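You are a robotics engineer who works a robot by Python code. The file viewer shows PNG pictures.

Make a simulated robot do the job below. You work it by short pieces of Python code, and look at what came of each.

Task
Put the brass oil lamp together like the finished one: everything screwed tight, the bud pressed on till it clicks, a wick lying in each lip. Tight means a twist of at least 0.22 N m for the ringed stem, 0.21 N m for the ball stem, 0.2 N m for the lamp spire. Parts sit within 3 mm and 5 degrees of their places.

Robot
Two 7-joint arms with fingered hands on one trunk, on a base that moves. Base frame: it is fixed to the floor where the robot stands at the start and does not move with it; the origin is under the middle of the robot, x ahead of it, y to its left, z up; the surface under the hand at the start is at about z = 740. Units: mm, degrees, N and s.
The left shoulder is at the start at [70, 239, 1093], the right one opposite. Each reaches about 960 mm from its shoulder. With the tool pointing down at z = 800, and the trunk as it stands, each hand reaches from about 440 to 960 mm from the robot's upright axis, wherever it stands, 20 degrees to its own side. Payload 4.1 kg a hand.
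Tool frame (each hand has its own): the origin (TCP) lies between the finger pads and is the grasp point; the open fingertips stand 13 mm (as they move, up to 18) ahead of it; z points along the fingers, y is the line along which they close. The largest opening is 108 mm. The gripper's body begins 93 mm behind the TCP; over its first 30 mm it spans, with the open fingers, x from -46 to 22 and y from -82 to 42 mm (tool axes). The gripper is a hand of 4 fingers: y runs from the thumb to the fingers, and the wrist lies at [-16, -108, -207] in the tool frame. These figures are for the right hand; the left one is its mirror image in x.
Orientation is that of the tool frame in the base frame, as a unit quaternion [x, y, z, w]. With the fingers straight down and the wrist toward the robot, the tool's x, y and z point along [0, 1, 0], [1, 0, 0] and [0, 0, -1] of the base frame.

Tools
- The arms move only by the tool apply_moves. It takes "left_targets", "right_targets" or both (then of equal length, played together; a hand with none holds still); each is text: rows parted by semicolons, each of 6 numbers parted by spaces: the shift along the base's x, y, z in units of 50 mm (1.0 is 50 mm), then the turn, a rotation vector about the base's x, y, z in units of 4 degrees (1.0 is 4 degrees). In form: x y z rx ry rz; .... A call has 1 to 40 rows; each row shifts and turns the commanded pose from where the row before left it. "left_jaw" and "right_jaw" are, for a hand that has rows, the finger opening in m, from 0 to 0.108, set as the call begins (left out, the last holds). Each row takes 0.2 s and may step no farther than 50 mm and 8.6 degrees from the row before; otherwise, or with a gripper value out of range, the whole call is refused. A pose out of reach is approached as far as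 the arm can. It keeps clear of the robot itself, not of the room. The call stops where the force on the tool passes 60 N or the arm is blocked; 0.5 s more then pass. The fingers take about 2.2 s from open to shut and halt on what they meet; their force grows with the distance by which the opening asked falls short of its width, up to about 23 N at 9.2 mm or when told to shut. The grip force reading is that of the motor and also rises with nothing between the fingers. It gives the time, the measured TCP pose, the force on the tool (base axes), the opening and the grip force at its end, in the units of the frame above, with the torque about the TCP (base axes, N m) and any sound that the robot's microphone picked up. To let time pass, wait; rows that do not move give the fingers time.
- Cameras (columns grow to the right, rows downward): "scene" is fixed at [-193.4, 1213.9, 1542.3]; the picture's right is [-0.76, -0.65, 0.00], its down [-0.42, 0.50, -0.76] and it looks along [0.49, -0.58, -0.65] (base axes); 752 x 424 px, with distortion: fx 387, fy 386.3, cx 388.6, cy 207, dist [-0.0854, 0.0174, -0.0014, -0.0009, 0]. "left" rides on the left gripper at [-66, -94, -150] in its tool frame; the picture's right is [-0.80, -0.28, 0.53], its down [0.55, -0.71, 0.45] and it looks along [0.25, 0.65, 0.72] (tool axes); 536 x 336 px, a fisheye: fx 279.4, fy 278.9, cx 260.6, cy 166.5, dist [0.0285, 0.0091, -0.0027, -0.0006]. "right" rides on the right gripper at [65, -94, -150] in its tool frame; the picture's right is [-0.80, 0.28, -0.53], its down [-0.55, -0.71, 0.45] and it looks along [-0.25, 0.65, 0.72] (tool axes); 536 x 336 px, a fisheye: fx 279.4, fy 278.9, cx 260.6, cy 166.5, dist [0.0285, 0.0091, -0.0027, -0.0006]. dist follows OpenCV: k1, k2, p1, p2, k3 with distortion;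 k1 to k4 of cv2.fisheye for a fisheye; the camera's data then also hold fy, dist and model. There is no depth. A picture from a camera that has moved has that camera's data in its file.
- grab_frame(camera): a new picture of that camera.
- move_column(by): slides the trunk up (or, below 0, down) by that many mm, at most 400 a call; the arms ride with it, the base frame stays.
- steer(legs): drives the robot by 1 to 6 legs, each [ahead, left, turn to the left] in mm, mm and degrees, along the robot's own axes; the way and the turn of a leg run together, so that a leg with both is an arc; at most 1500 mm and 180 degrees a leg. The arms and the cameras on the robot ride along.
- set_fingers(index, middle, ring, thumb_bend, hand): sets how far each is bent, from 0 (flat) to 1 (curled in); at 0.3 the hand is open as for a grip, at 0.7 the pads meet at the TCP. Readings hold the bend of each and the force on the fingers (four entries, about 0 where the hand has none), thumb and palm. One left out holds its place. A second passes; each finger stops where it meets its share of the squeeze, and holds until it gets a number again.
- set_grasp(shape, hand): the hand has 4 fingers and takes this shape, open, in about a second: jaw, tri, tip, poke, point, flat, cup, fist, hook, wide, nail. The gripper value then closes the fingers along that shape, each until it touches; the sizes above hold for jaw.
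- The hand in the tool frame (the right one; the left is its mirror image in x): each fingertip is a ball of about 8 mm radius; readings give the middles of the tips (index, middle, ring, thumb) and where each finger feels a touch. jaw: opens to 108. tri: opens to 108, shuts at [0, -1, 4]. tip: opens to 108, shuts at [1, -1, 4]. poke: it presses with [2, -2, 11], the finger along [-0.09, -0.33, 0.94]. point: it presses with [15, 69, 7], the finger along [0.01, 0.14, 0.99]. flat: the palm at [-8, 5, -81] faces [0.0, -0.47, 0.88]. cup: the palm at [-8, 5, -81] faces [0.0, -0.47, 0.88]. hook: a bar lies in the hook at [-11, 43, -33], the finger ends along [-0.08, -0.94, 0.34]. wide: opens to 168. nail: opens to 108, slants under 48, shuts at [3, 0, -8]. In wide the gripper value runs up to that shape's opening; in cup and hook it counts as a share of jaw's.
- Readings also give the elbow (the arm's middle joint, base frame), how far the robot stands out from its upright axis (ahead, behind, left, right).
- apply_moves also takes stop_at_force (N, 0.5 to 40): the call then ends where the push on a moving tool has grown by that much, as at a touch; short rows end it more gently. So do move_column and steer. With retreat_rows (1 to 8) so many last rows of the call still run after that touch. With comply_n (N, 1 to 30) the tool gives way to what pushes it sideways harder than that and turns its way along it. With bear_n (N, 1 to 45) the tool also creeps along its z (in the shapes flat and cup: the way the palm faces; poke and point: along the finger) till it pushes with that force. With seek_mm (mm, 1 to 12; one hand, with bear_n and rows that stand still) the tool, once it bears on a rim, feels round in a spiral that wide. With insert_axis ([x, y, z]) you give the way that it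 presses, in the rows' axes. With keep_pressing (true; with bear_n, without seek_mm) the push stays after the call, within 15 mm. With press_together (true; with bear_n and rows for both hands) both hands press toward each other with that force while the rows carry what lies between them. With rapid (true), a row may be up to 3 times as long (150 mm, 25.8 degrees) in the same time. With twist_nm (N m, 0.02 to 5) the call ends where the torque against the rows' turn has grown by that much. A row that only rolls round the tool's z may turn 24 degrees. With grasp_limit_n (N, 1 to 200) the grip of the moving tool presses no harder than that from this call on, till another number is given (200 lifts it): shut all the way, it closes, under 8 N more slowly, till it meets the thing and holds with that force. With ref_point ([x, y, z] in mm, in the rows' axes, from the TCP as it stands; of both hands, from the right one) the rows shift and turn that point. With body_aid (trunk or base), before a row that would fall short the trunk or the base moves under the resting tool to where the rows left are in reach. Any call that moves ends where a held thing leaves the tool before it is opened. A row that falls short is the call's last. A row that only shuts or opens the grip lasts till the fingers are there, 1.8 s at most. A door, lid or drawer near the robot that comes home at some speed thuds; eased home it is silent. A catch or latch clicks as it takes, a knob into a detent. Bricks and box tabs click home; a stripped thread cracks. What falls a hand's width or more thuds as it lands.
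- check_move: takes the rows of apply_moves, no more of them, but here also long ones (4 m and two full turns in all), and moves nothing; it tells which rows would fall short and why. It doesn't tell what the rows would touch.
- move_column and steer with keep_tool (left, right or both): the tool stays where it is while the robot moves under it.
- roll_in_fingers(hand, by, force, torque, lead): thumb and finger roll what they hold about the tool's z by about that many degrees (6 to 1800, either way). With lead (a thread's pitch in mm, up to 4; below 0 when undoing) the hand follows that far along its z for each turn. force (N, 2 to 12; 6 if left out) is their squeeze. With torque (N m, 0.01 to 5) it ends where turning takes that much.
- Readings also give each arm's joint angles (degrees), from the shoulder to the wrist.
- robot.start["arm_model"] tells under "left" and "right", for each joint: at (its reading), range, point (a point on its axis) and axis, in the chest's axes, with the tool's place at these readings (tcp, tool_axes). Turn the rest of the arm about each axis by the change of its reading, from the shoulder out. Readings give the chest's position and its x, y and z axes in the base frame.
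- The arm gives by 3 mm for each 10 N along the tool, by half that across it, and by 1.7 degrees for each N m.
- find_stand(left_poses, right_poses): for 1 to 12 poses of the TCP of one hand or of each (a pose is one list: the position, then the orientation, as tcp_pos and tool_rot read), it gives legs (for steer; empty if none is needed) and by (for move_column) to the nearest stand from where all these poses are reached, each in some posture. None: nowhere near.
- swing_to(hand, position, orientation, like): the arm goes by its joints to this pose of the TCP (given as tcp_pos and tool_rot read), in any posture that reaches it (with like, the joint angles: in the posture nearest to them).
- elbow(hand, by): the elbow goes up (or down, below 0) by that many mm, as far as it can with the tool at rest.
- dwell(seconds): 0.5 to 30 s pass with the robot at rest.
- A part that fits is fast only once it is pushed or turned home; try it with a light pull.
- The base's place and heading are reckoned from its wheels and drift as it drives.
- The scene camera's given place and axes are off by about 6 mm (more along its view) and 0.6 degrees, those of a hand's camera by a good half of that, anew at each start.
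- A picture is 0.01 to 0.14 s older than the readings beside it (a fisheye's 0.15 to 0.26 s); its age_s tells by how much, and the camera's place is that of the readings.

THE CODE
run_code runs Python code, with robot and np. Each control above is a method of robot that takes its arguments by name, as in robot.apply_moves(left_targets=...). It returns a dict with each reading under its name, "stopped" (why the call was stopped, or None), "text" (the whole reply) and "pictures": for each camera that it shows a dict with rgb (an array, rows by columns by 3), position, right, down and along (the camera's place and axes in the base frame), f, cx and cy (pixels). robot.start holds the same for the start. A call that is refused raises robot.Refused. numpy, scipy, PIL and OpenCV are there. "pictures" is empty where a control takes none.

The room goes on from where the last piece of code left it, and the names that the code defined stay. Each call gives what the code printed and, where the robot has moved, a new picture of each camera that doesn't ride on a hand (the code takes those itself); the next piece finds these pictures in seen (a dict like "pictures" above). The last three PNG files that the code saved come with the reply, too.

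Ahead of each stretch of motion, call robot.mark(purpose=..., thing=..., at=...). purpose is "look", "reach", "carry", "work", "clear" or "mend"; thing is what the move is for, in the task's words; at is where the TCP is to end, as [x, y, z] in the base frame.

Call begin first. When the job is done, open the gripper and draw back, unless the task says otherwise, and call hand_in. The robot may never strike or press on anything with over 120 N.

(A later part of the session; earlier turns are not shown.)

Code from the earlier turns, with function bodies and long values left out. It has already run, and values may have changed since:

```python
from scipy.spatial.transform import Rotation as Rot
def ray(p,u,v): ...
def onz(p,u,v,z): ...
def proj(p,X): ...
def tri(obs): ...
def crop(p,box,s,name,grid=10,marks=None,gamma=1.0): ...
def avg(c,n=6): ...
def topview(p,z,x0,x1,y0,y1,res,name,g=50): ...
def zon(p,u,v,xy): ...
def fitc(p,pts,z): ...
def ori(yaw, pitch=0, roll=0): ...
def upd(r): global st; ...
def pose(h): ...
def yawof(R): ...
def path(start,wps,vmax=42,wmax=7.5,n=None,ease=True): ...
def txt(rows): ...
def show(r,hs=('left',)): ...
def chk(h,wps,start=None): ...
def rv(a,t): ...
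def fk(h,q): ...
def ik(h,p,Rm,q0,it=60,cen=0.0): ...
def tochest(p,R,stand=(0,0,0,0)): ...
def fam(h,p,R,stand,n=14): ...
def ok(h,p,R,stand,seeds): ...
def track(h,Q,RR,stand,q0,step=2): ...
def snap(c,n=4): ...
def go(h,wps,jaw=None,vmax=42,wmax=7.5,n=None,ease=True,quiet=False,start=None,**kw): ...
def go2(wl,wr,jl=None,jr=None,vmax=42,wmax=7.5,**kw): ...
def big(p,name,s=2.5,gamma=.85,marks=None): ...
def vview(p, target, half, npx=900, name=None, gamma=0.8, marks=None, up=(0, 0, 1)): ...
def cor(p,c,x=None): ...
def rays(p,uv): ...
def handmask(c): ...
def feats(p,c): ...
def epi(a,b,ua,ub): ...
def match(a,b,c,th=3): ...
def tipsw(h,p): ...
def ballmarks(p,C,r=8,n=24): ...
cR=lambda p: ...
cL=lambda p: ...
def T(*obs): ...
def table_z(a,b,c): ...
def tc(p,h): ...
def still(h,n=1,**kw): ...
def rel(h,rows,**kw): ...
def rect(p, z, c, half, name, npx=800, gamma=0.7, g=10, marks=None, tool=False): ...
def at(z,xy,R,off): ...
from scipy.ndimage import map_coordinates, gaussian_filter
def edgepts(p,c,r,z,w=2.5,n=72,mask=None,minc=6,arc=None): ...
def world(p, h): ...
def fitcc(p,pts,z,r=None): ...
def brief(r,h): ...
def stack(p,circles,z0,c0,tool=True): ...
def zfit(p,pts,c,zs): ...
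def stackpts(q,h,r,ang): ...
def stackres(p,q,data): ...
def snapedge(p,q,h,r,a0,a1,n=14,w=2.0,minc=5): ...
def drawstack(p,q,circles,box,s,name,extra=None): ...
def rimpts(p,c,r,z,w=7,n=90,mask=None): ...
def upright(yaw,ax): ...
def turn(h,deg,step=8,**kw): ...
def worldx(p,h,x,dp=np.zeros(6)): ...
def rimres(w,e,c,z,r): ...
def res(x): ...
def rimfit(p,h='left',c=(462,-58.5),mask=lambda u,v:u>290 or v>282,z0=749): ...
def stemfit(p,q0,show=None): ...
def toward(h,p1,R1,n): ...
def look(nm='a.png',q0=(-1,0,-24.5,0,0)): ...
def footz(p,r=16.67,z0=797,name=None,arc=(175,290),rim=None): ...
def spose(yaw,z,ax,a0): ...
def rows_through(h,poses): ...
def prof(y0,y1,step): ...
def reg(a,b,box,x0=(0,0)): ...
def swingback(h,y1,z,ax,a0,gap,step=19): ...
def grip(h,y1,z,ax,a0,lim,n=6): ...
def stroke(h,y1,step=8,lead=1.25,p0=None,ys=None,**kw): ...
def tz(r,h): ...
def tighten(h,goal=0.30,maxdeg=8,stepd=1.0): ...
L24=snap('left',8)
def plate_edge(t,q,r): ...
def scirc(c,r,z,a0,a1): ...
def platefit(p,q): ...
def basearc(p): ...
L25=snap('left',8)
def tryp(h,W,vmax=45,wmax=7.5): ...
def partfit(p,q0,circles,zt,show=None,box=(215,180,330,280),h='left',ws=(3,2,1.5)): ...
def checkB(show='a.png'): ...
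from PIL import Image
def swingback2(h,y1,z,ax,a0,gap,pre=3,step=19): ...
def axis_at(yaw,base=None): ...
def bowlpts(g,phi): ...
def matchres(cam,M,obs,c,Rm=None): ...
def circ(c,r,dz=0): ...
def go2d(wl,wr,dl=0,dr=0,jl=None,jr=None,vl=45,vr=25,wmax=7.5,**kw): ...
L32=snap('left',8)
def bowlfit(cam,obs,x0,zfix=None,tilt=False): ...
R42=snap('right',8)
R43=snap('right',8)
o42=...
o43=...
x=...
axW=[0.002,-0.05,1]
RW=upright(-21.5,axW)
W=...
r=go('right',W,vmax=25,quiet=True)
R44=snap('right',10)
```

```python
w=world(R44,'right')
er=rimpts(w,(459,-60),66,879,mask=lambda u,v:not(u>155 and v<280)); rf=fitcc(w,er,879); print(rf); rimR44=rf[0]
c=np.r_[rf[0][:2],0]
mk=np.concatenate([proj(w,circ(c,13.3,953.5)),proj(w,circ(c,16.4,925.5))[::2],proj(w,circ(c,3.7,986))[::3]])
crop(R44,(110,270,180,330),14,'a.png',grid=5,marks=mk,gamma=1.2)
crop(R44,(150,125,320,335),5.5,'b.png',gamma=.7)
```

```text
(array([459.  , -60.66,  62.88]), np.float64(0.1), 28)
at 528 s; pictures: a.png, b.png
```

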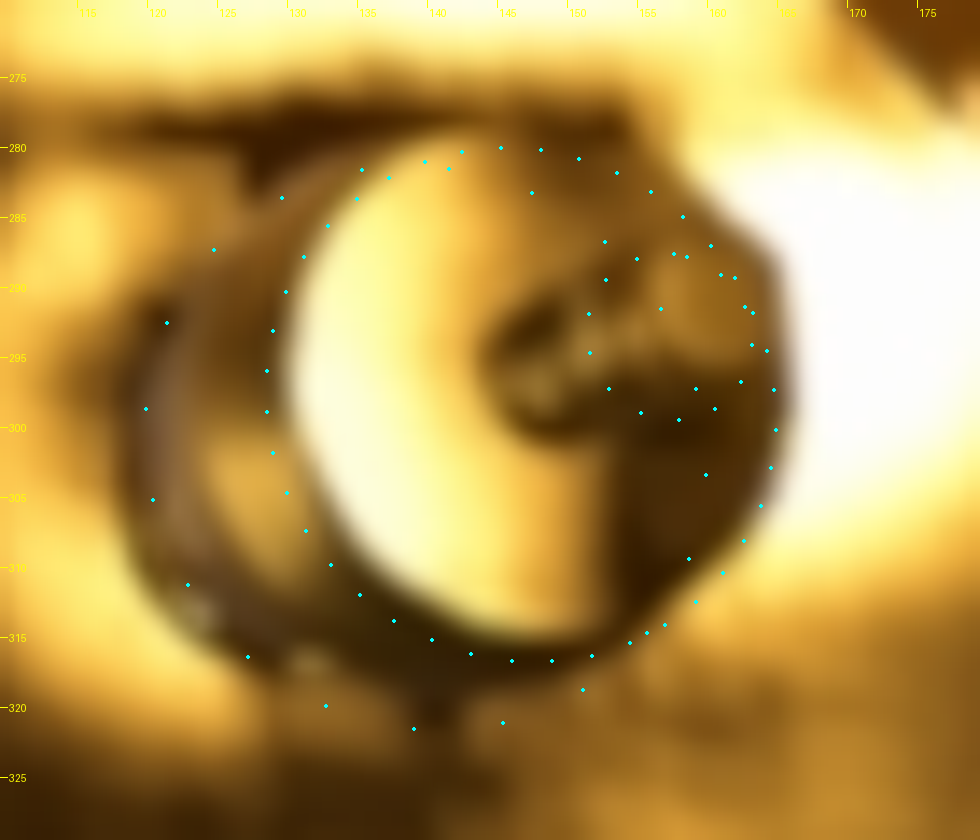

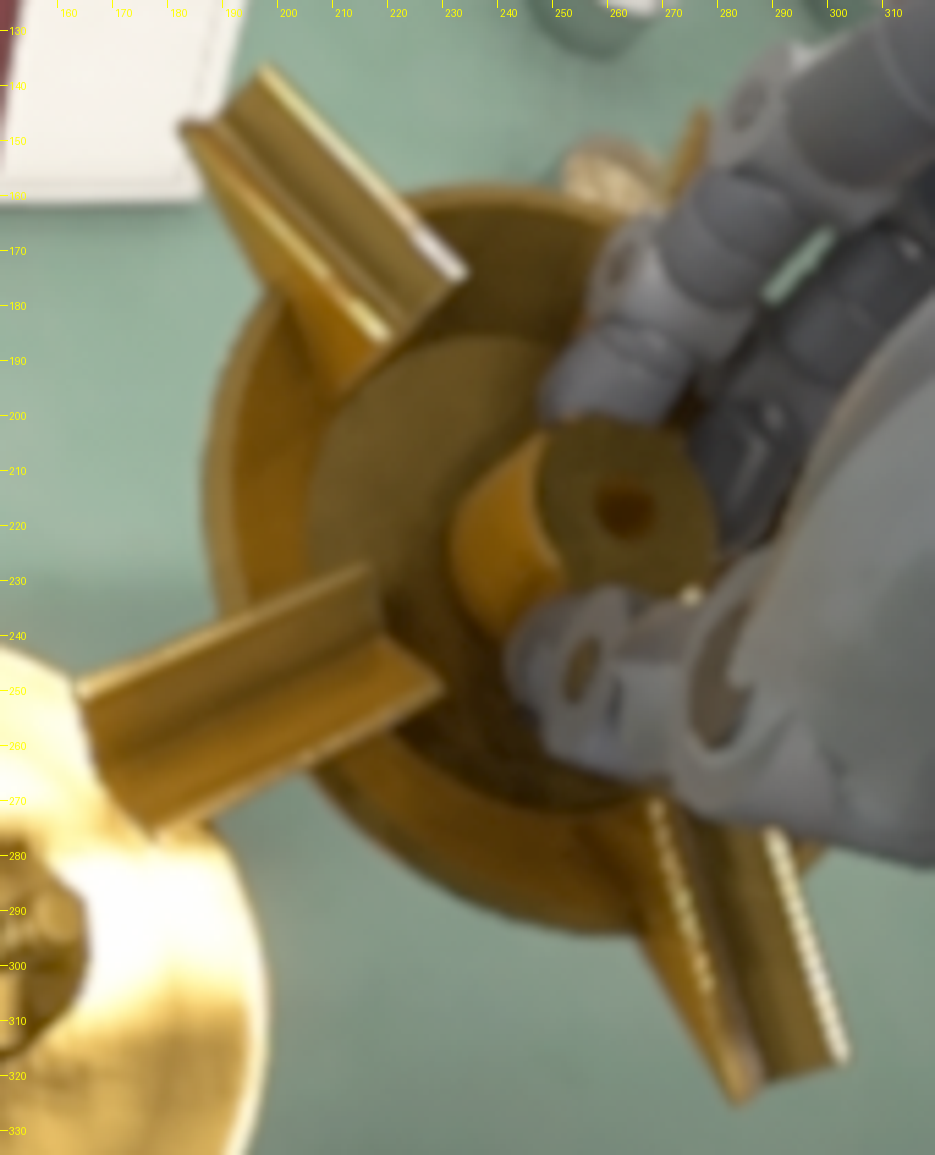

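```python
o44=dict(o=[(198,136.3),(182,147),(163.5,250),(177.5,277),(303,317.5),(284,325),(277,143.7)],i=[(234,174),(220,186),(215.7,227),(230,249.5)],vi=[(219,240.5)],h=[(263.3,216.6)])
x,e=bowlfit(w,o44,np.r_[R44['tcp']+[0,0,5],52.6,0,0],tilt=True)
up=Rot.from_rotvec([x[4],x[5],0]).apply([0,0,1.]); Ri=R44['R'].inv()
print(x[:4].round(1),'lean',np.degrees(up[:2]).round(1),e.round(2),'tool c',Ri.apply(x[:3]-R44['tcp']).round(1),'tool axis',Ri.apply(-up).round(3))
bW=Ri.apply(x[:3]-23*up-R44['tcp']); axW=Ri.apply(-up); print('bottom in tool',bW)
for z in(983,986,989): print(z,onz(w,160.3,291.3,z).round(1))
print('flange',onz(w,147.8,297,953.5).round(1),onz(w,149,296,953.5).round(1),w['position'])
```

```text
[ 508.5 -118.5 1021.    50.2] lean [-0.4  1.8] 0.28 tool c [ 0.2  2.3 -5. ] tool axis [-0.031 -0.035  0.999]
bottom in tool [-0.55404501  1.50169358 17.94081723]
983 [461.  -63.2 983. ]
986 [460.6 -62.4 986. ]
989 [460.2 -61.7 989. ]
flange [460.  -61.2 953.5] [460.8 -62.  953.5] [ 435.72526363  -20.60908273 1160.6321068 ]
at 528 s; pictures: none, as the robot has not moved
```

```python
def levelR(yaw,ax,lean=(0.1,-0.6)):
    return Rot.from_rotvec(np.radians([-lean[1],lean[0],0]))*upright(yaw,ax)
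RW=levelR(-19,axW); print(np.degrees(RW.apply(-axW)[:2]))
PW=np.array([460.3,-62.6,994.])-RW.apply(bW); print(PW)
r=go('right',[(PW,RW)],vmax=14,quiet=True); brief(r,'right')
R45=snap('right',10); crop(R45,(130,125,330,335),5.5,'a.png',gamma=.7)
```

```text
[ 0.09999812 -0.59998873]
[ 458.31581941  -62.09343376 1011.89528962]
t 530.6 [460.9, -62.3, 1011.6] yaw -19.2 F [0.2, 0.1, -2.7] mean None T [0.0, 0.02, 0.0] gap 18.0 grip 20.5 touch [[8.2, 14.2, 3.4], [-6.6, 11.4, 2.7], None, [1.3, -10.0, 3.3]]  []
at 531 s; pictures: scene, a.png
```

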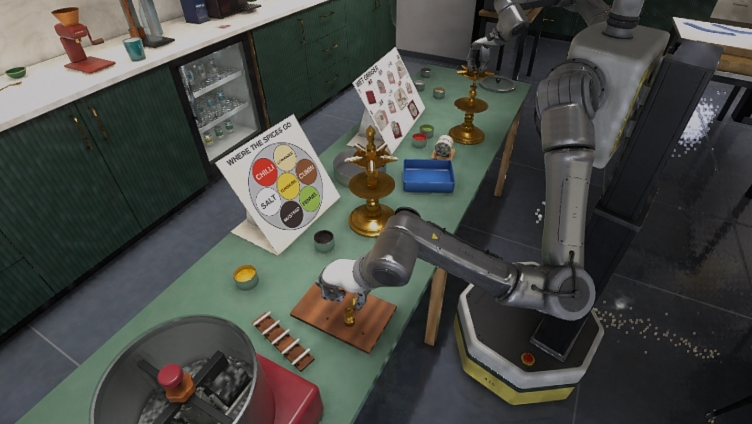

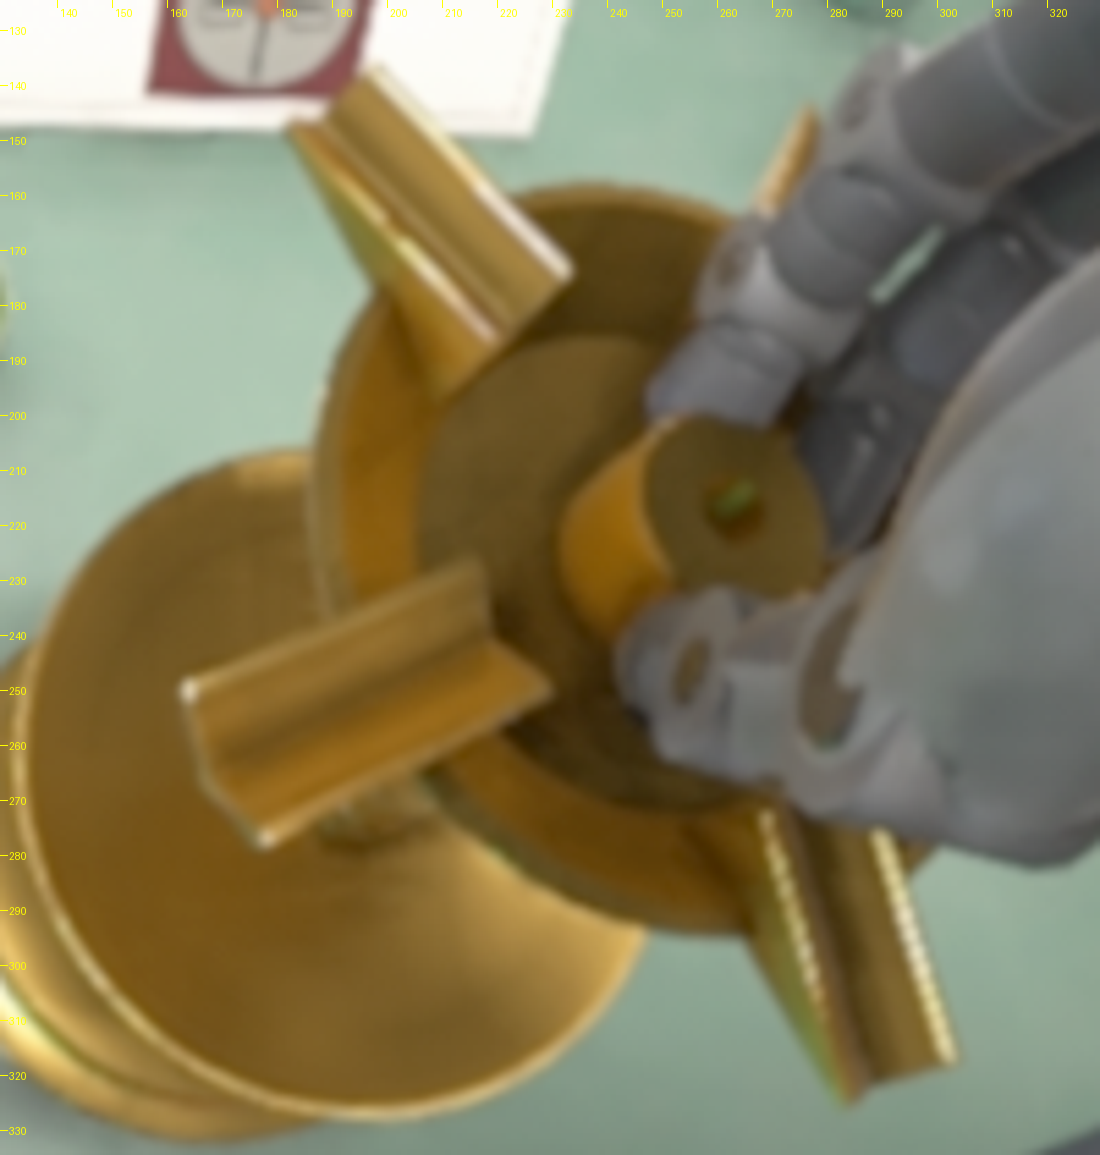

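```python
def greenedge(p,c,r,z,w=6,n=120,mask=None):
    # first departure from the green table, going inward
    img=p['rgb'].astype(float); out=[]; ds=np.arange(w,-w-.01,-.1)
    for a in np.linspace(0,2*np.pi,n,endpoint=False):
        e=np.array([np.cos(a),np.sin(a),0]); uv=proj(p,np.array([c[0],c[1],z])+np.outer(r+ds,e))
        if uv[:,0].min()<2 or uv[:,0].max()>img.shape[1]-3 or uv[:,1].min()<2 or uv[:,1].max()>img.shape[0]-3: continue
        if mask is not None and not all(mask(*q) for q in uv[[0,-1]]): continue
        pr=np.stack([map_coordinates(img[...,k],[uv[:,1],uv[:,0]],order=1) for k in range(3)],1)
        d=pr[:,0]-pr[:,1]; bg=d[:10].mean()
        if bg>-10 or np.ptp(d[:10])>6: continue
        i=np.argmax(d>bg*0.35)
        if i>10: out.append(uv[i])
    return np.array(out)
w44=world(R44,'right'); w45=world(R45,'right')
e44=greenedge(w44,(459,-60.6),65.5,879,mask=lambda u,v:not(u>155 and v<280)); f44=fitcc(w44,e44,879); print(f44)
e45=greenedge(w45,(459,-60.6),65.5,879,mask=lambda u,v:(u<183 and v<238) or (v>297 and u>197)); f45=fitcc(w45,e45,879); print(f45,fitcc(w45,e45,879,f44[0][2]))
f45=fitcc(w45,e45,879,f44[0][2])[0]
sd=np.array([460.5,-62.2])+f45-f44[0][:2]; bw=R45['tcp']+R45['R'].apply(bW); print('stud',sd,'hole',bw,'lean',np.degrees(R45['R'].apply(-axW)[:2]))
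crop(R45,(120,190,270,335),6,'a.png',gamma=.7,marks=e45); crop(R44,(50,225,210,335),6,'b.png',marks=e44)
```

```text
(array([460.2 , -61.85,  68.15]), np.float64(0.18), 51)
(array([460.32, -63.3 ,  67.84]), np.float64(0.1), 35) (array([460.67, -63.72]), np.float64(0.24), 35)
stud [460.97 -64.07] hole [462.80788528 -62.83988559 993.6973893 ] lean [ 0.33632697 -0.51610135]
at 531 s; pictures: a.png, b.png
```

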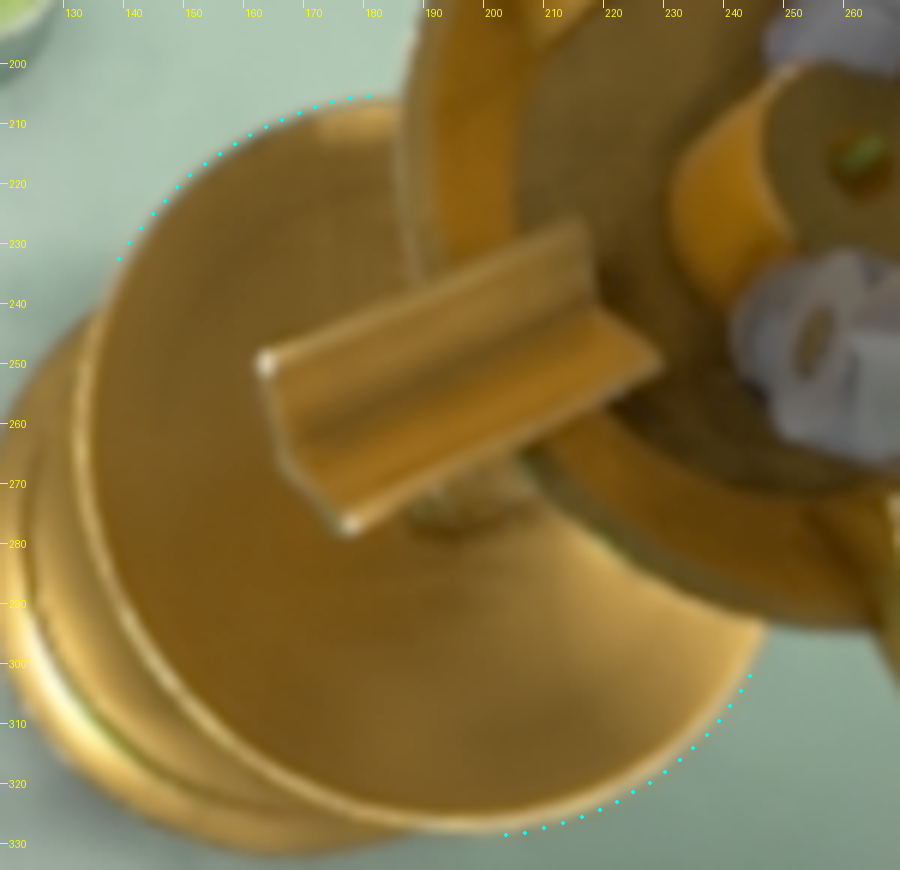

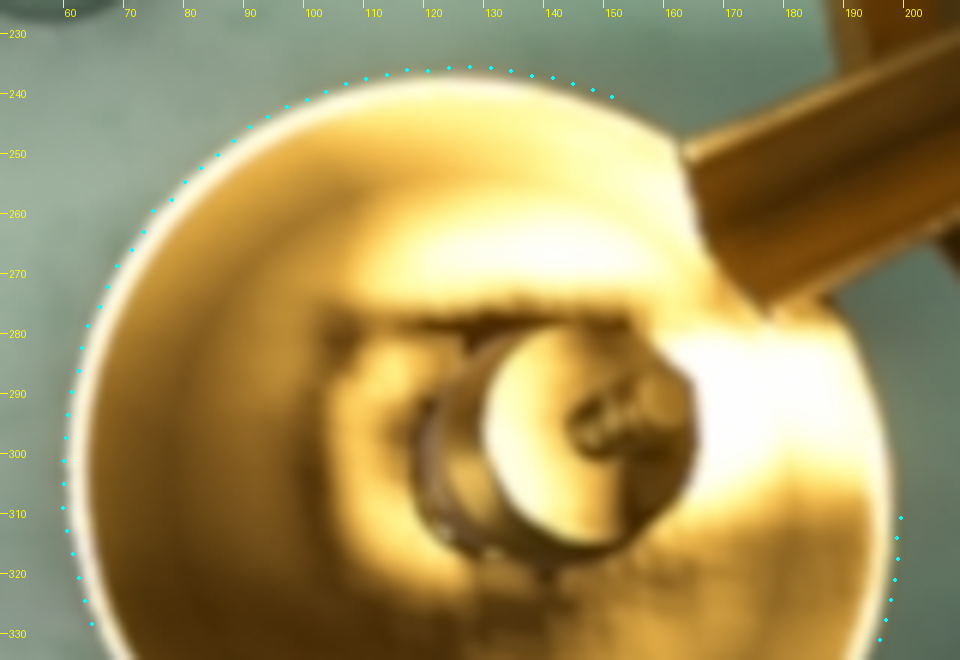

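```python
r=rel('right',[(-1.1,-0.2,-1),(-1.0,-0.1,-2),(0,0,-2.5),(0,0,-2),(0,0,-2),(0,0,-2),(0,0,-2),(0,0,-3),(0,0,-4),(0,0,-5),(0,0,-5),(0,0,-4),(0,0,-3),(0,0,-2),(0,0,-2),(0,0,-2),(0,0,-2)],stop_at_force=3); brief(r,'right')
R46=snap('right',10); crop(R46,(130,125,330,335),5.5,'a.png',gamma=.7)
print(R46['tcp']+R46['R'].apply(bW))
```

```text
t 534.1 [457.5, -62.7, 975.4] yaw -19.2 F [1.9, 1.5, -2.7] mean None T [0.0, 0.02, 0.02] gap 18.6 grip 20.2 touch [[7.9, 13.4, 4.1], [-7.2, 9.3, 3.1], None, [1.1, -10.6, 3.6]] stopped in row 15 (right hand): the force on the tool changed by as much as was asked; the commanded pose now lies on the row's line, as far along as the tool got []
[459.40788528 -63.23988559 957.4973893 ]
at 534 s; pictures: scene, a.png
```

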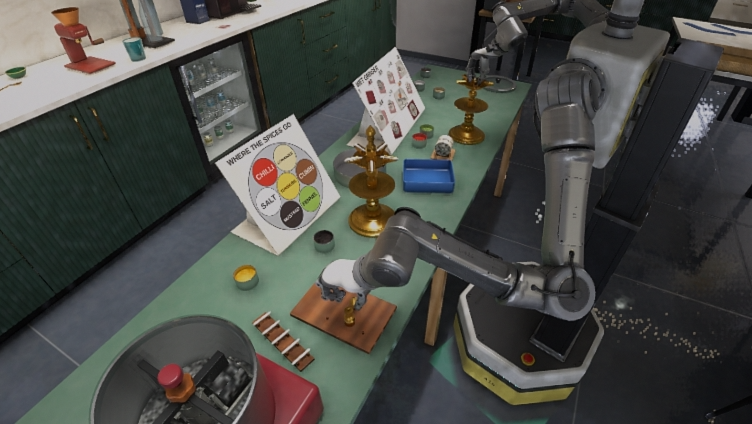

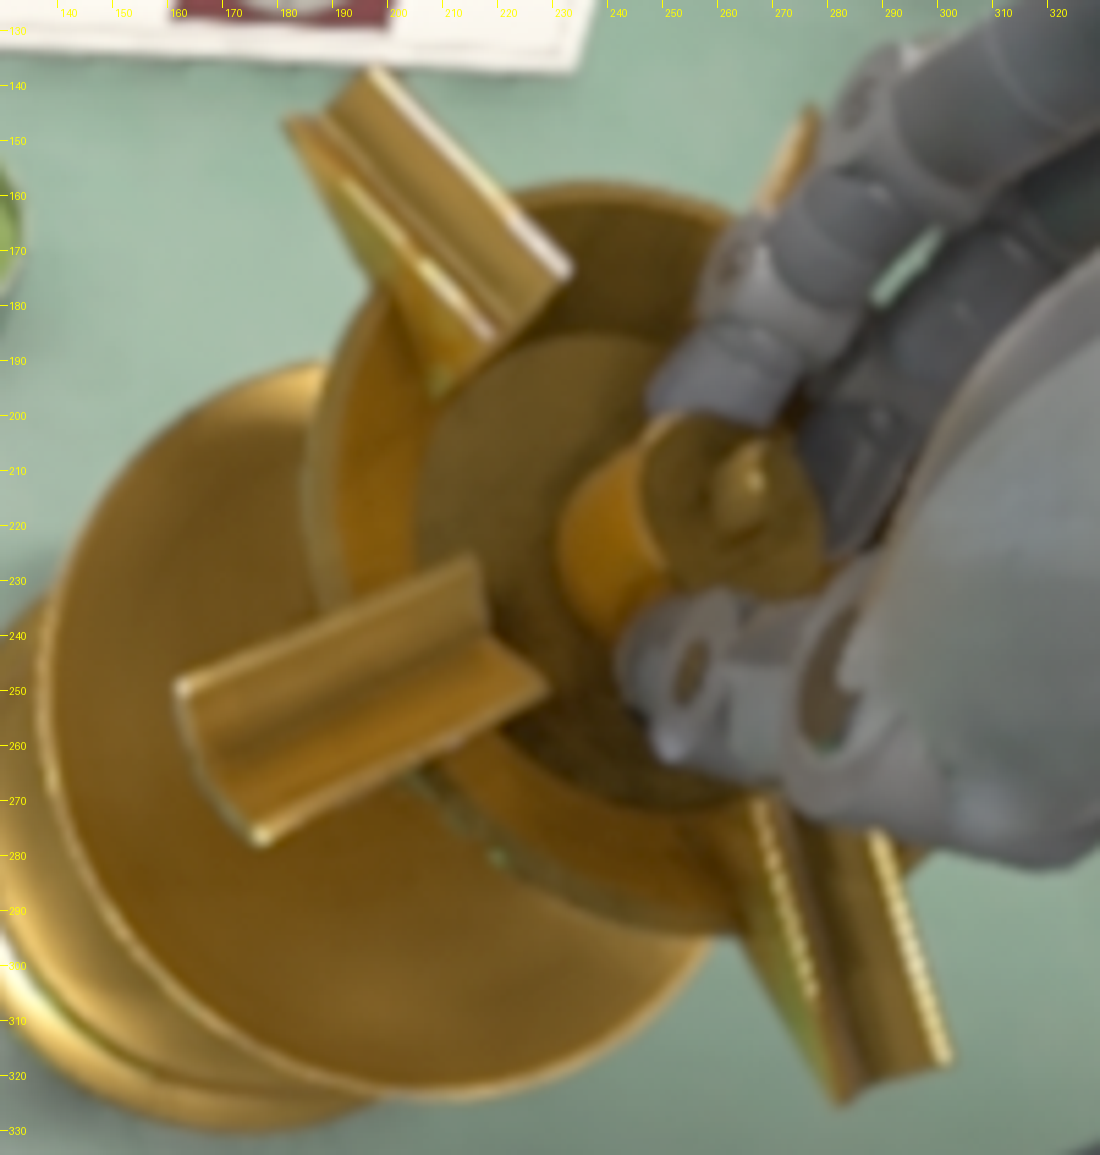

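```python
r=rel('right',[(0.4,0.3,-1),(0.3,0.2,-1),(0,0,-1),(0,0,-1),(0,0,-1),(0,0,-1)],stop_at_force=6); brief(r,'right')
r=still('right',2); brief(r,'right')
R47=snap('right',10); crop(R47,(215,185,300,250),12,'a.png',gamma=.7,grid=5)
print(R47['tcp']+R47['R'].apply(bW))
```

```text
t 535.4 [457.3, -62.5, 975.2] yaw -19.2 F [1.3, -0.9, -1.8] mean None T [-0.05, 0.01, 0.0] gap 18.5 grip 20.3 touch [[9.4, 14.8, 3.9], [-6.8, 10.0, 2.1], None, [1.3, -10.1, 3.2]] stopped in row 4 (right hand): the force on the tool changed by as much as was asked; the commanded pose now lies on the row's line, as far along as the tool got []
t 536.3 [457.1, -62.5, 975.1] yaw -19.2 F [1.9, 0.0, -1.8] mean [2.59, -0.57, -1.32] T [-0.01, -0.04, 0.0] gap 18.7 grip 20.0 touch [[8.7, 14.2, 3.9], [-5.7, 10.8, 2.4], None, [1.6, -8.9, 2.7]]  []
[459.00788528 -63.03988559 957.1973893 ]
at 536 s; pictures: scene, a.png
```

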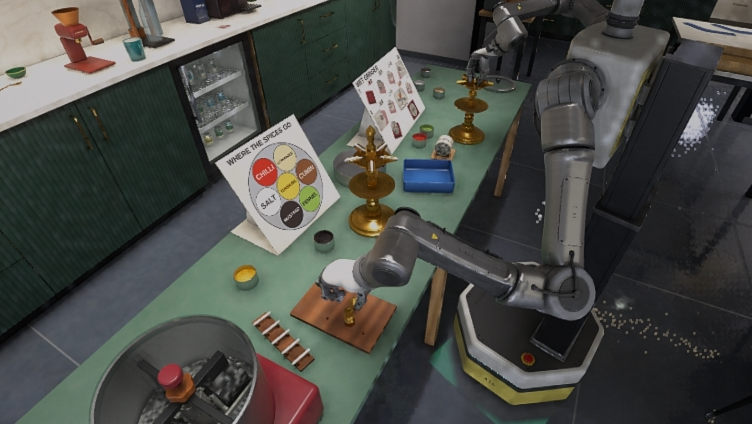

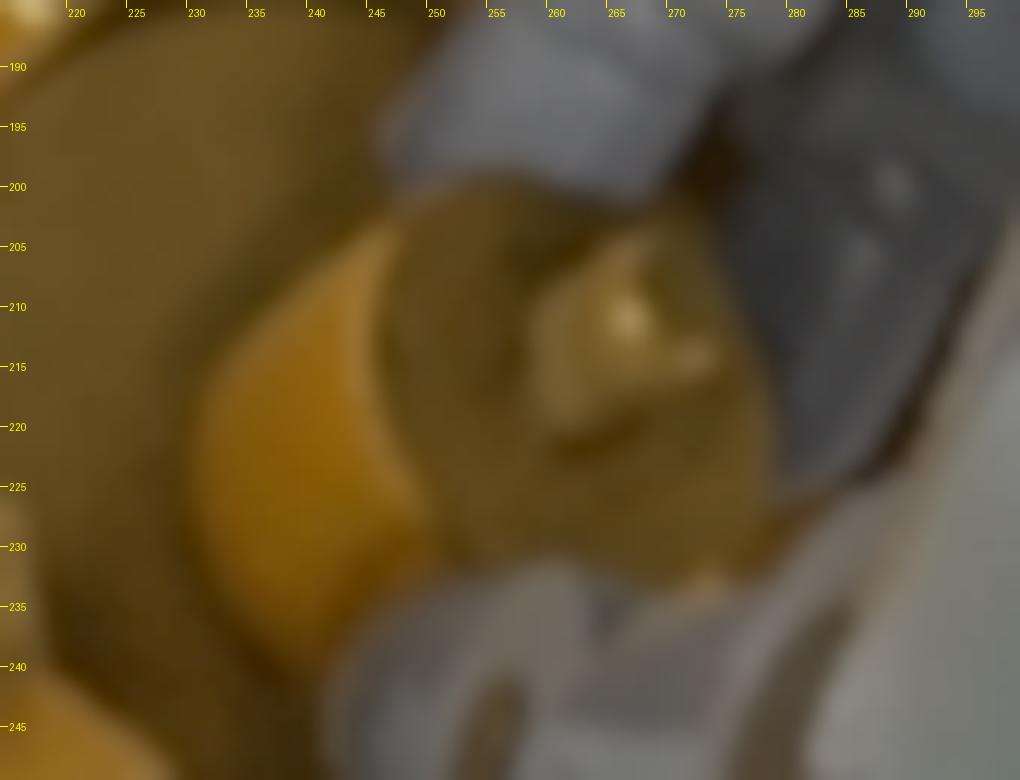

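```python
p,R=pose('right')
Wp=[(p+[1,0,12],R),(p+[4,-4,45],R),(np.array([490,-130,1040.]),ori(15)),(np.array([515,-215,1025.]),ori(50)),(np.array([525,-262,1005.]),ori(72))]
print(tryp('right',Wp,25))
robot.mark(purpose='clear',thing='bowl',at=[525,-262,1005])
r=still('right',3,right_jaw=0.028); brief(r,'right')
r=go('right',Wp,vmax=22,quiet=True); brief(r,'right'); print(r['right_joint angles'],r['right_elbow'])
R48=snap('right',10); crop(R48,(0,0,536,336),2,'a.png',gamma=.8,grid=50)
```

```text
18 rows: right hand would fall short: row 11, 12, 13, 14, 15, 16, 17, 18 (row 11: joint 7 at its end (1 is at the shoulder); short by 17.0 mm and 7.0 degrees; 
t 537.8 [456.9, -62.5, 975.4] yaw -19.2 F [0.5, -0.5, 0.5] mean [0.58, -0.49, 0.1] T [0.01, -0.02, -0.03] gap 27.0 grip 0.2 touch [[9.5, 14.6, 3.6], [-1.6, 37.4, -2.3], None, None]  []
t 540.5 [498.5, -154.7, 1037.2] yaw 25.7 F [0.8, 1.1, 0.1] mean None T [-0.02, -0.02, 0.01] gap 27.9 grip 0.1 touch None  ['right hand out of reach, approached as far as the arm can: row 11 (row 11: joint 7 at its end (1 is at the shoulder); short by 18.0 mm and 7.0 degrees)']
[65.2, 92.3, -65.8, 108.4, -85.4, 46.0, -172.8] [142.4, -412.4, 1285.0]
at 540 s; pictures: scene, a.png
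```

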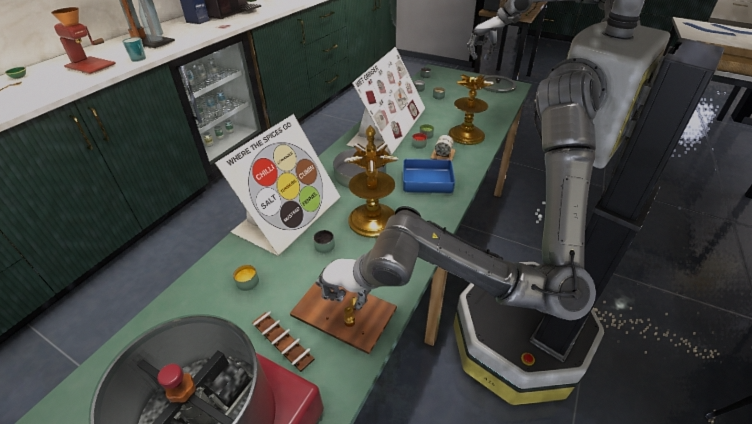

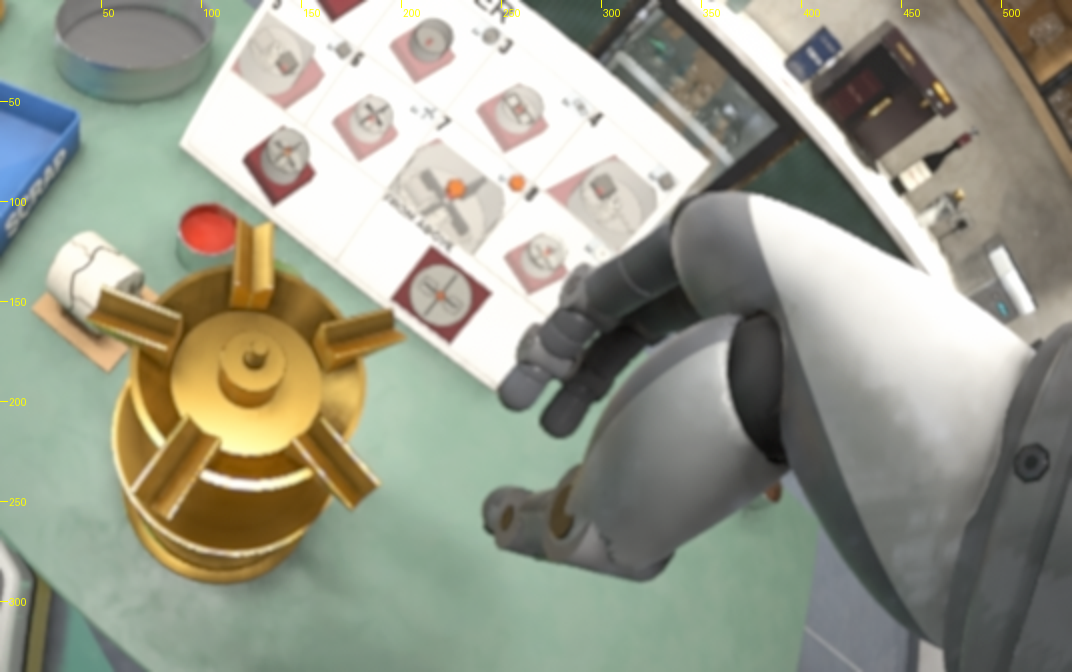

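```python
def camat(h,P,R,base):
    q=dict(base); q['tcp']=np.array(P,float); q['R']=R; return world(q,h)
tops=np.array([[460,-61,977],[460,-61,1065],[460-70,-61,977],[460,9,977],[460,-131,977],[530,-61,977]])
for P,yw,pt,rl in [((440,-290,1000),15,0,0),((440,-290,1000),10,0,-20),((440,-290,1000),10,0,20),((450,-290,1020),5,10,25),((450,-290,1020),5,10,-25),((420,-285,1020),12,0,0)]:
    R=ori(yw,pt,rl); c=camat('right',P,R,R48)
    print(P,yw,pt,rl,c['position'].round(),proj(c,tops).round().tolist(),tryp('right',[(np.array(P,float),R)],25)[:90])
```

```text
(440, -290, 1000) 15 0 0 [ 333. -251. 1150.] [[78.0, 27.0], [96.0, -64.0], [6.0, 54.0], [47.0, -8.0], [120.0, 74.0], [135.0, 11.0]] 8 rows: right hand would fall short: row 3, 4, 5, 6, 7 (row 3: joint 7 at its end (1 is at
(440, -290, 1000) 10 0 -20 [ 328. -195. 1118.] [[73.0, -46.0], [145.0, -150.0], [-22.0, -27.0], [40.0, -102.0], [119.0, 26.0], [141.0, -51.0]] 8 rows: every row is in reach
(440, -290, 1000) 10 0 20 [ 346. -296. 1163.] [[70.0, 99.0], [52.0, 21.0], [17.0, 139.0], [39.0, 78.0], [113.0, 127.0], [118.0, 69.0]] 8 rows: right hand would fall short: row 3, 4, 5, 6, 7, 8 (row 3: joint 7 at its end (1 is
(450, -290, 1020) 5 10 25 [ 330. -305. 1165.] [[58.0, 151.0], [40.0, 76.0], [9.0, 190.0], [27.0, 133.0], [102.0, 175.0], [102.0, 121.0]] 8 rows: right hand would fall short: row 2, 3, 4, 5, 6, 7 (row 2: joint 7 at its end (1 is
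(450, -290, 1020) 5 10 -25 [ 329. -178. 1110.] [[22.0, -35.0], [110.0, -147.0], [-80.0, -10.0], [-13.0, -99.0], [74.0, 46.0], [91.0, -42.0]] 8 rows: every row is in reach
(420, -285, 1020) 12 0 0 [ 315. -241. 1170.] [[84.0, 43.0], [101.0, -40.0], [20.0, 73.0], [50.0, 8.0], [128.0, 87.0], [136.0, 24.0]] 9 rows: right hand would fall short: row 5, 6 (row 5: joint 7 at its end (1 is at the shou
at 540 s; pictures: scene
```

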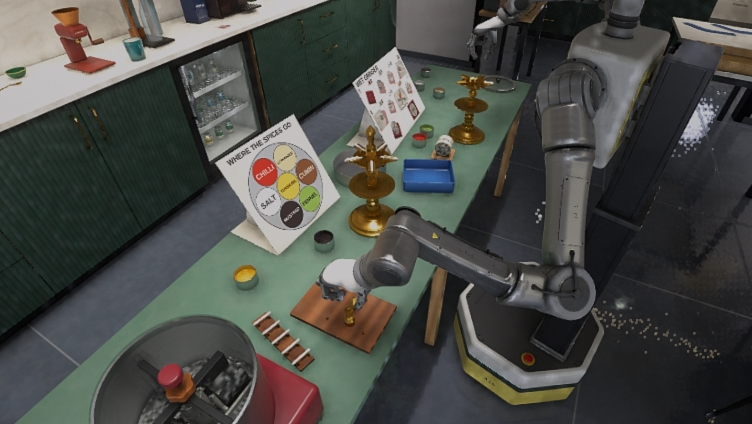

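```python
out=[]
for yw in(-30,-20,-10,0,8):
  for pt in(0,15,30,45):
    for rl in(0,15,30,45):
      for C in [(330,-270,1130),(380,-300,1130),(430,-310,1130),(360,-290,1080),(300,-250,1100)]:
        R=ori(yw,pt,rl); P=np.array(C)-R.apply([65,-94,-150]); c=camat('right',P,R,R48); uv=proj(c,tops)
        m=min(uv[:,0].min()-10,235-uv[:,0].max(),uv[:,1].min()-10,326-uv[:,1].max())
        dT=np.hypot(P[0]-460,P[1]+61)
        if m>0 and dT>170: out.append((yw,pt,rl,C,P.round(),round(m),round(dT)))
out.sort(key=lambda o:np.degrees((ori(*o[:3])*ori(-10).inv()).magnitude()))
print(len(out)); n=0
p0,R0_=pose('right')
for o in out[:40]:
    R=ori(*o[:3]); s=tryp('right',[(o[4],R)],25)
    print(o,s[:70])
```

```text
11
(0, 0, 30, (330, -270, 1130), array([ 424., -251.,  968.]), 19, 194) 8 rows: every row is in reach
(8, 0, 30, (330, -270, 1130), array([ 420., -238.,  968.]), 14, 182) 8 rows: right hand would fall short: row 3, 4, 5, 6, 7 (row 3: joint 7
(0, 15, 30, (300, -250, 1100), array([ 433., -231.,  967.]), 22, 172) 8 rows: right hand would fall short: row 5, 6, 7 (row 5: joint 7 at it
(8, 15, 30, (330, -270, 1130), array([ 459., -233.,  997.]), 26, 172) 7 rows: right hand would fall short: row 2, 3, 4, 6 (row 2: joint 7 at
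(0, 0, 45, (380, -300, 1130), array([ 474., -240.,  978.]), 15, 179) 9 rows: right hand would fall short: row 3, 4, 5 (row 3: joint 7 at it
(-20, 0, 45, (300, -250, 1100), array([ 409., -226.,  948.]), 3, 172) 11 rows: every row is in reach
(-20, 15, 45, (300, -250, 1100), array([ 443., -238.,  977.]), 4, 178) 11 rows: every row is in reach
(-10, 15, 45, (330, -270, 1130), array([ 469., -233., 1007.]), 27, 173) 10 rows: every row is in reach
(8, 0, 45, (430, -310, 1130), array([ 515., -237.,  978.]), 1, 185) 9 rows: right hand would fall short: row 3, 4, 5, 6, 7, 8 (row 3: join
(0, 15, 45, (380, -300, 1130), array([ 510., -240., 1007.]), 7, 186) 9 rows: right hand would fall short: row 2, 3, 4, 5, 6, 7, 8 (row 2: j
(8, 30, 45, (380, -300, 1130), array([ 528., -219., 1045.]), 7, 171) 9 rows: right hand would fall short: row 2, 3, 4, 5, 6, 7, 8 (row 2: j
at 540 s; pictures: scene
```

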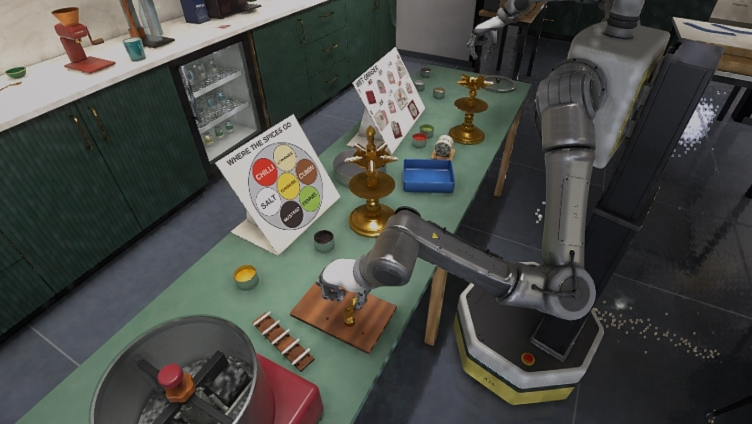

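```python
L33=snap('left',10); w=world(L33,'left')
for z in (797,799,801): 
    e=edgepts(w,onz(w,294.8,242.7,z),10.3,z,w=1.8); print(z,fitcc(w,e,z))
c=np.r_[fitcc(w,edgepts(w,onz(w,294.8,242.7,799),10.3,799,w=1.8),799)[0][:2],0]; cSp=c.copy()
cb=onz(w,347.6,217.8,768); print('bud',cb,onz(w,347.6,217.8,764),onz(w,347.6,217.8,772))
mk=np.concatenate([proj(w,circ(c,10.3,799)),proj(w,circ(c,13,751.4)),proj(w,circ(c,13,766.4))[::2],proj(w,circ(c,12.5,775.4))[::2],proj(w,[c+[0,0,806]]),proj(w,circ(cb,13.5))])
crop(L33,(270,190,380,280),10,'a.png',gamma=.7,marks=mk,grid=5)
ims=[]
for P_ in (L24,L25):
    ww=world(P_,'left'); ims.append(np.array(vview(ww,[222,843,770],(30,35),500,gamma=.7))); print(ww['position'].round())
for P_ in (L24,L25):
    ww=world(P_,'left'); ims.append(np.array(vview(ww,[199.5,885,778],(30,35),500,gamma=.7)))
Image.fromarray(np.concatenate(ims,1)).save('b.png')
```

```text
797 (array([200.59, 885.32,  10.53]), np.float64(0.18), 48)
799 (array([199.8 , 884.37,  10.42]), np.float64(0.19), 50)
801 (array([199.05, 883.45,  10.35]), np.float64(0.19), 48)
bud [221.2866633 843.7456448 768.       ] [223.01455053 844.61152617 764.        ] [219.55877608 842.87976344 772.        ]
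[  62.  824. 1037.]
[ 37. 865. 996.]
at 540 s; pictures: a.png, b.png
```

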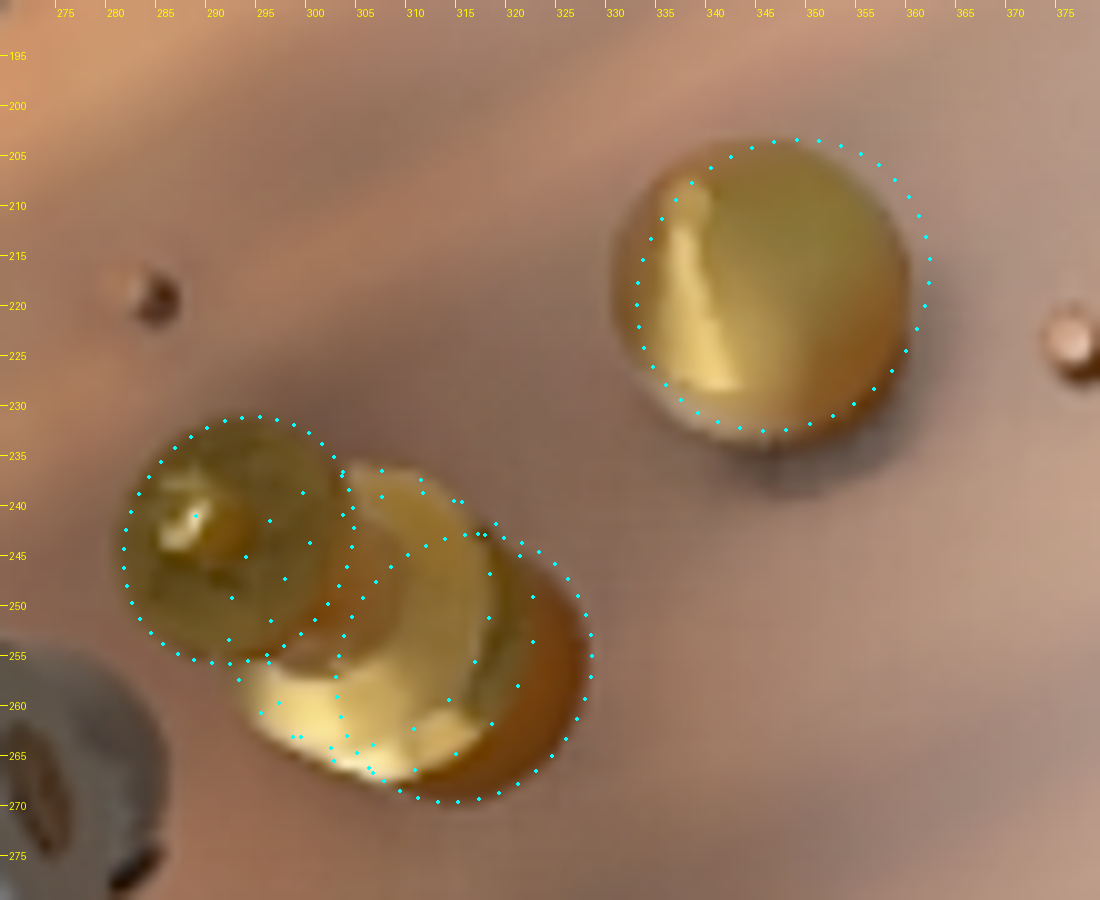

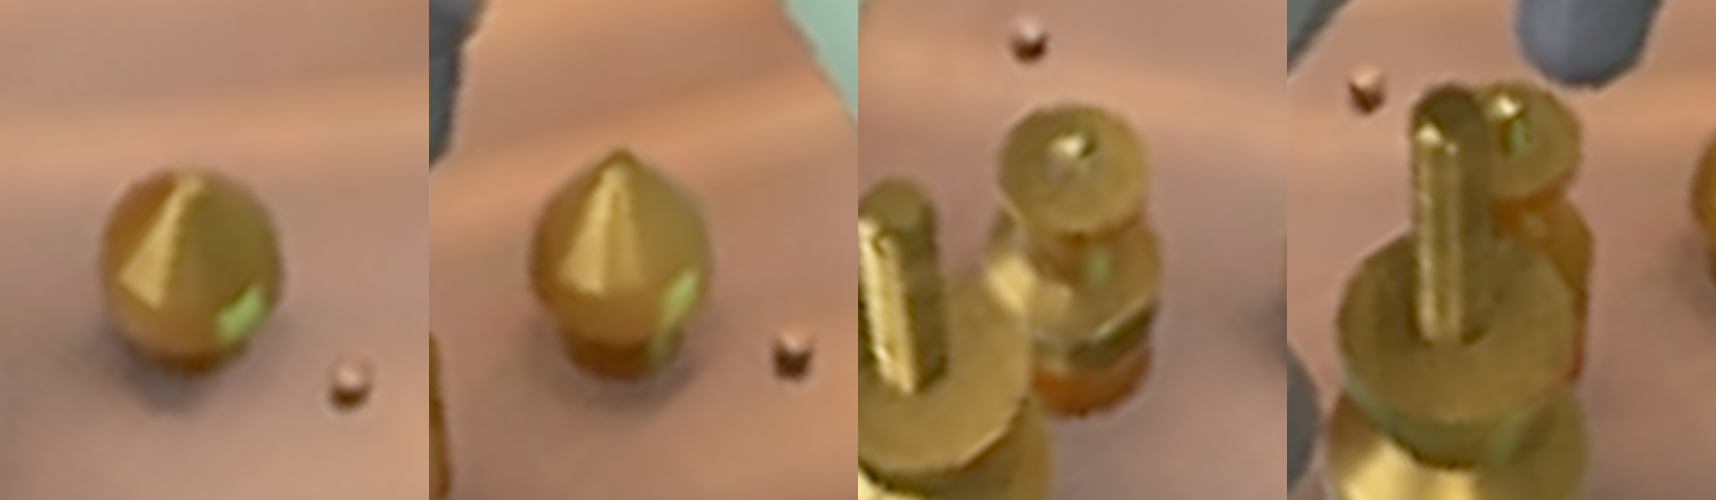

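```python
ims=[]
for nm in ('L24','L33'):
    P_=globals()[nm]; ww=world(P_,'left'); ims.append(np.array(vview(ww,[199.5,885,778],(22,35),700,gamma=.7)))
ww=world(L32,'left'); ims.append(np.array(vview(ww,[199.5,885,778],(22,35),700,gamma=.7)))
Image.fromarray(np.concatenate(ims,1)).save('a.png')
ims=[]
for nm in ('L1','L2','L3'):
    P_=globals()[nm]; print(nm,P_.get('tcp'),P_['position'].round())
    ww=world(P_,'left') if 'tcp' in P_ else P_
    ims.append(np.array(vview(ww,[408,577,1010],(90,90),620,gamma=.7)))
Image.fromarray(np.concatenate(ims,1)).save('b.png')
```

```text
L1 [ 383.2  603.1 1131.8] [ 275.  569. 1282.]
L2 [275.7 745.4 984.7] [ 163.  756. 1135.]
L3 [278.8 738.8 986. ] [ 166.  750. 1136.]
at 540 s; pictures: a.png, b.png
```

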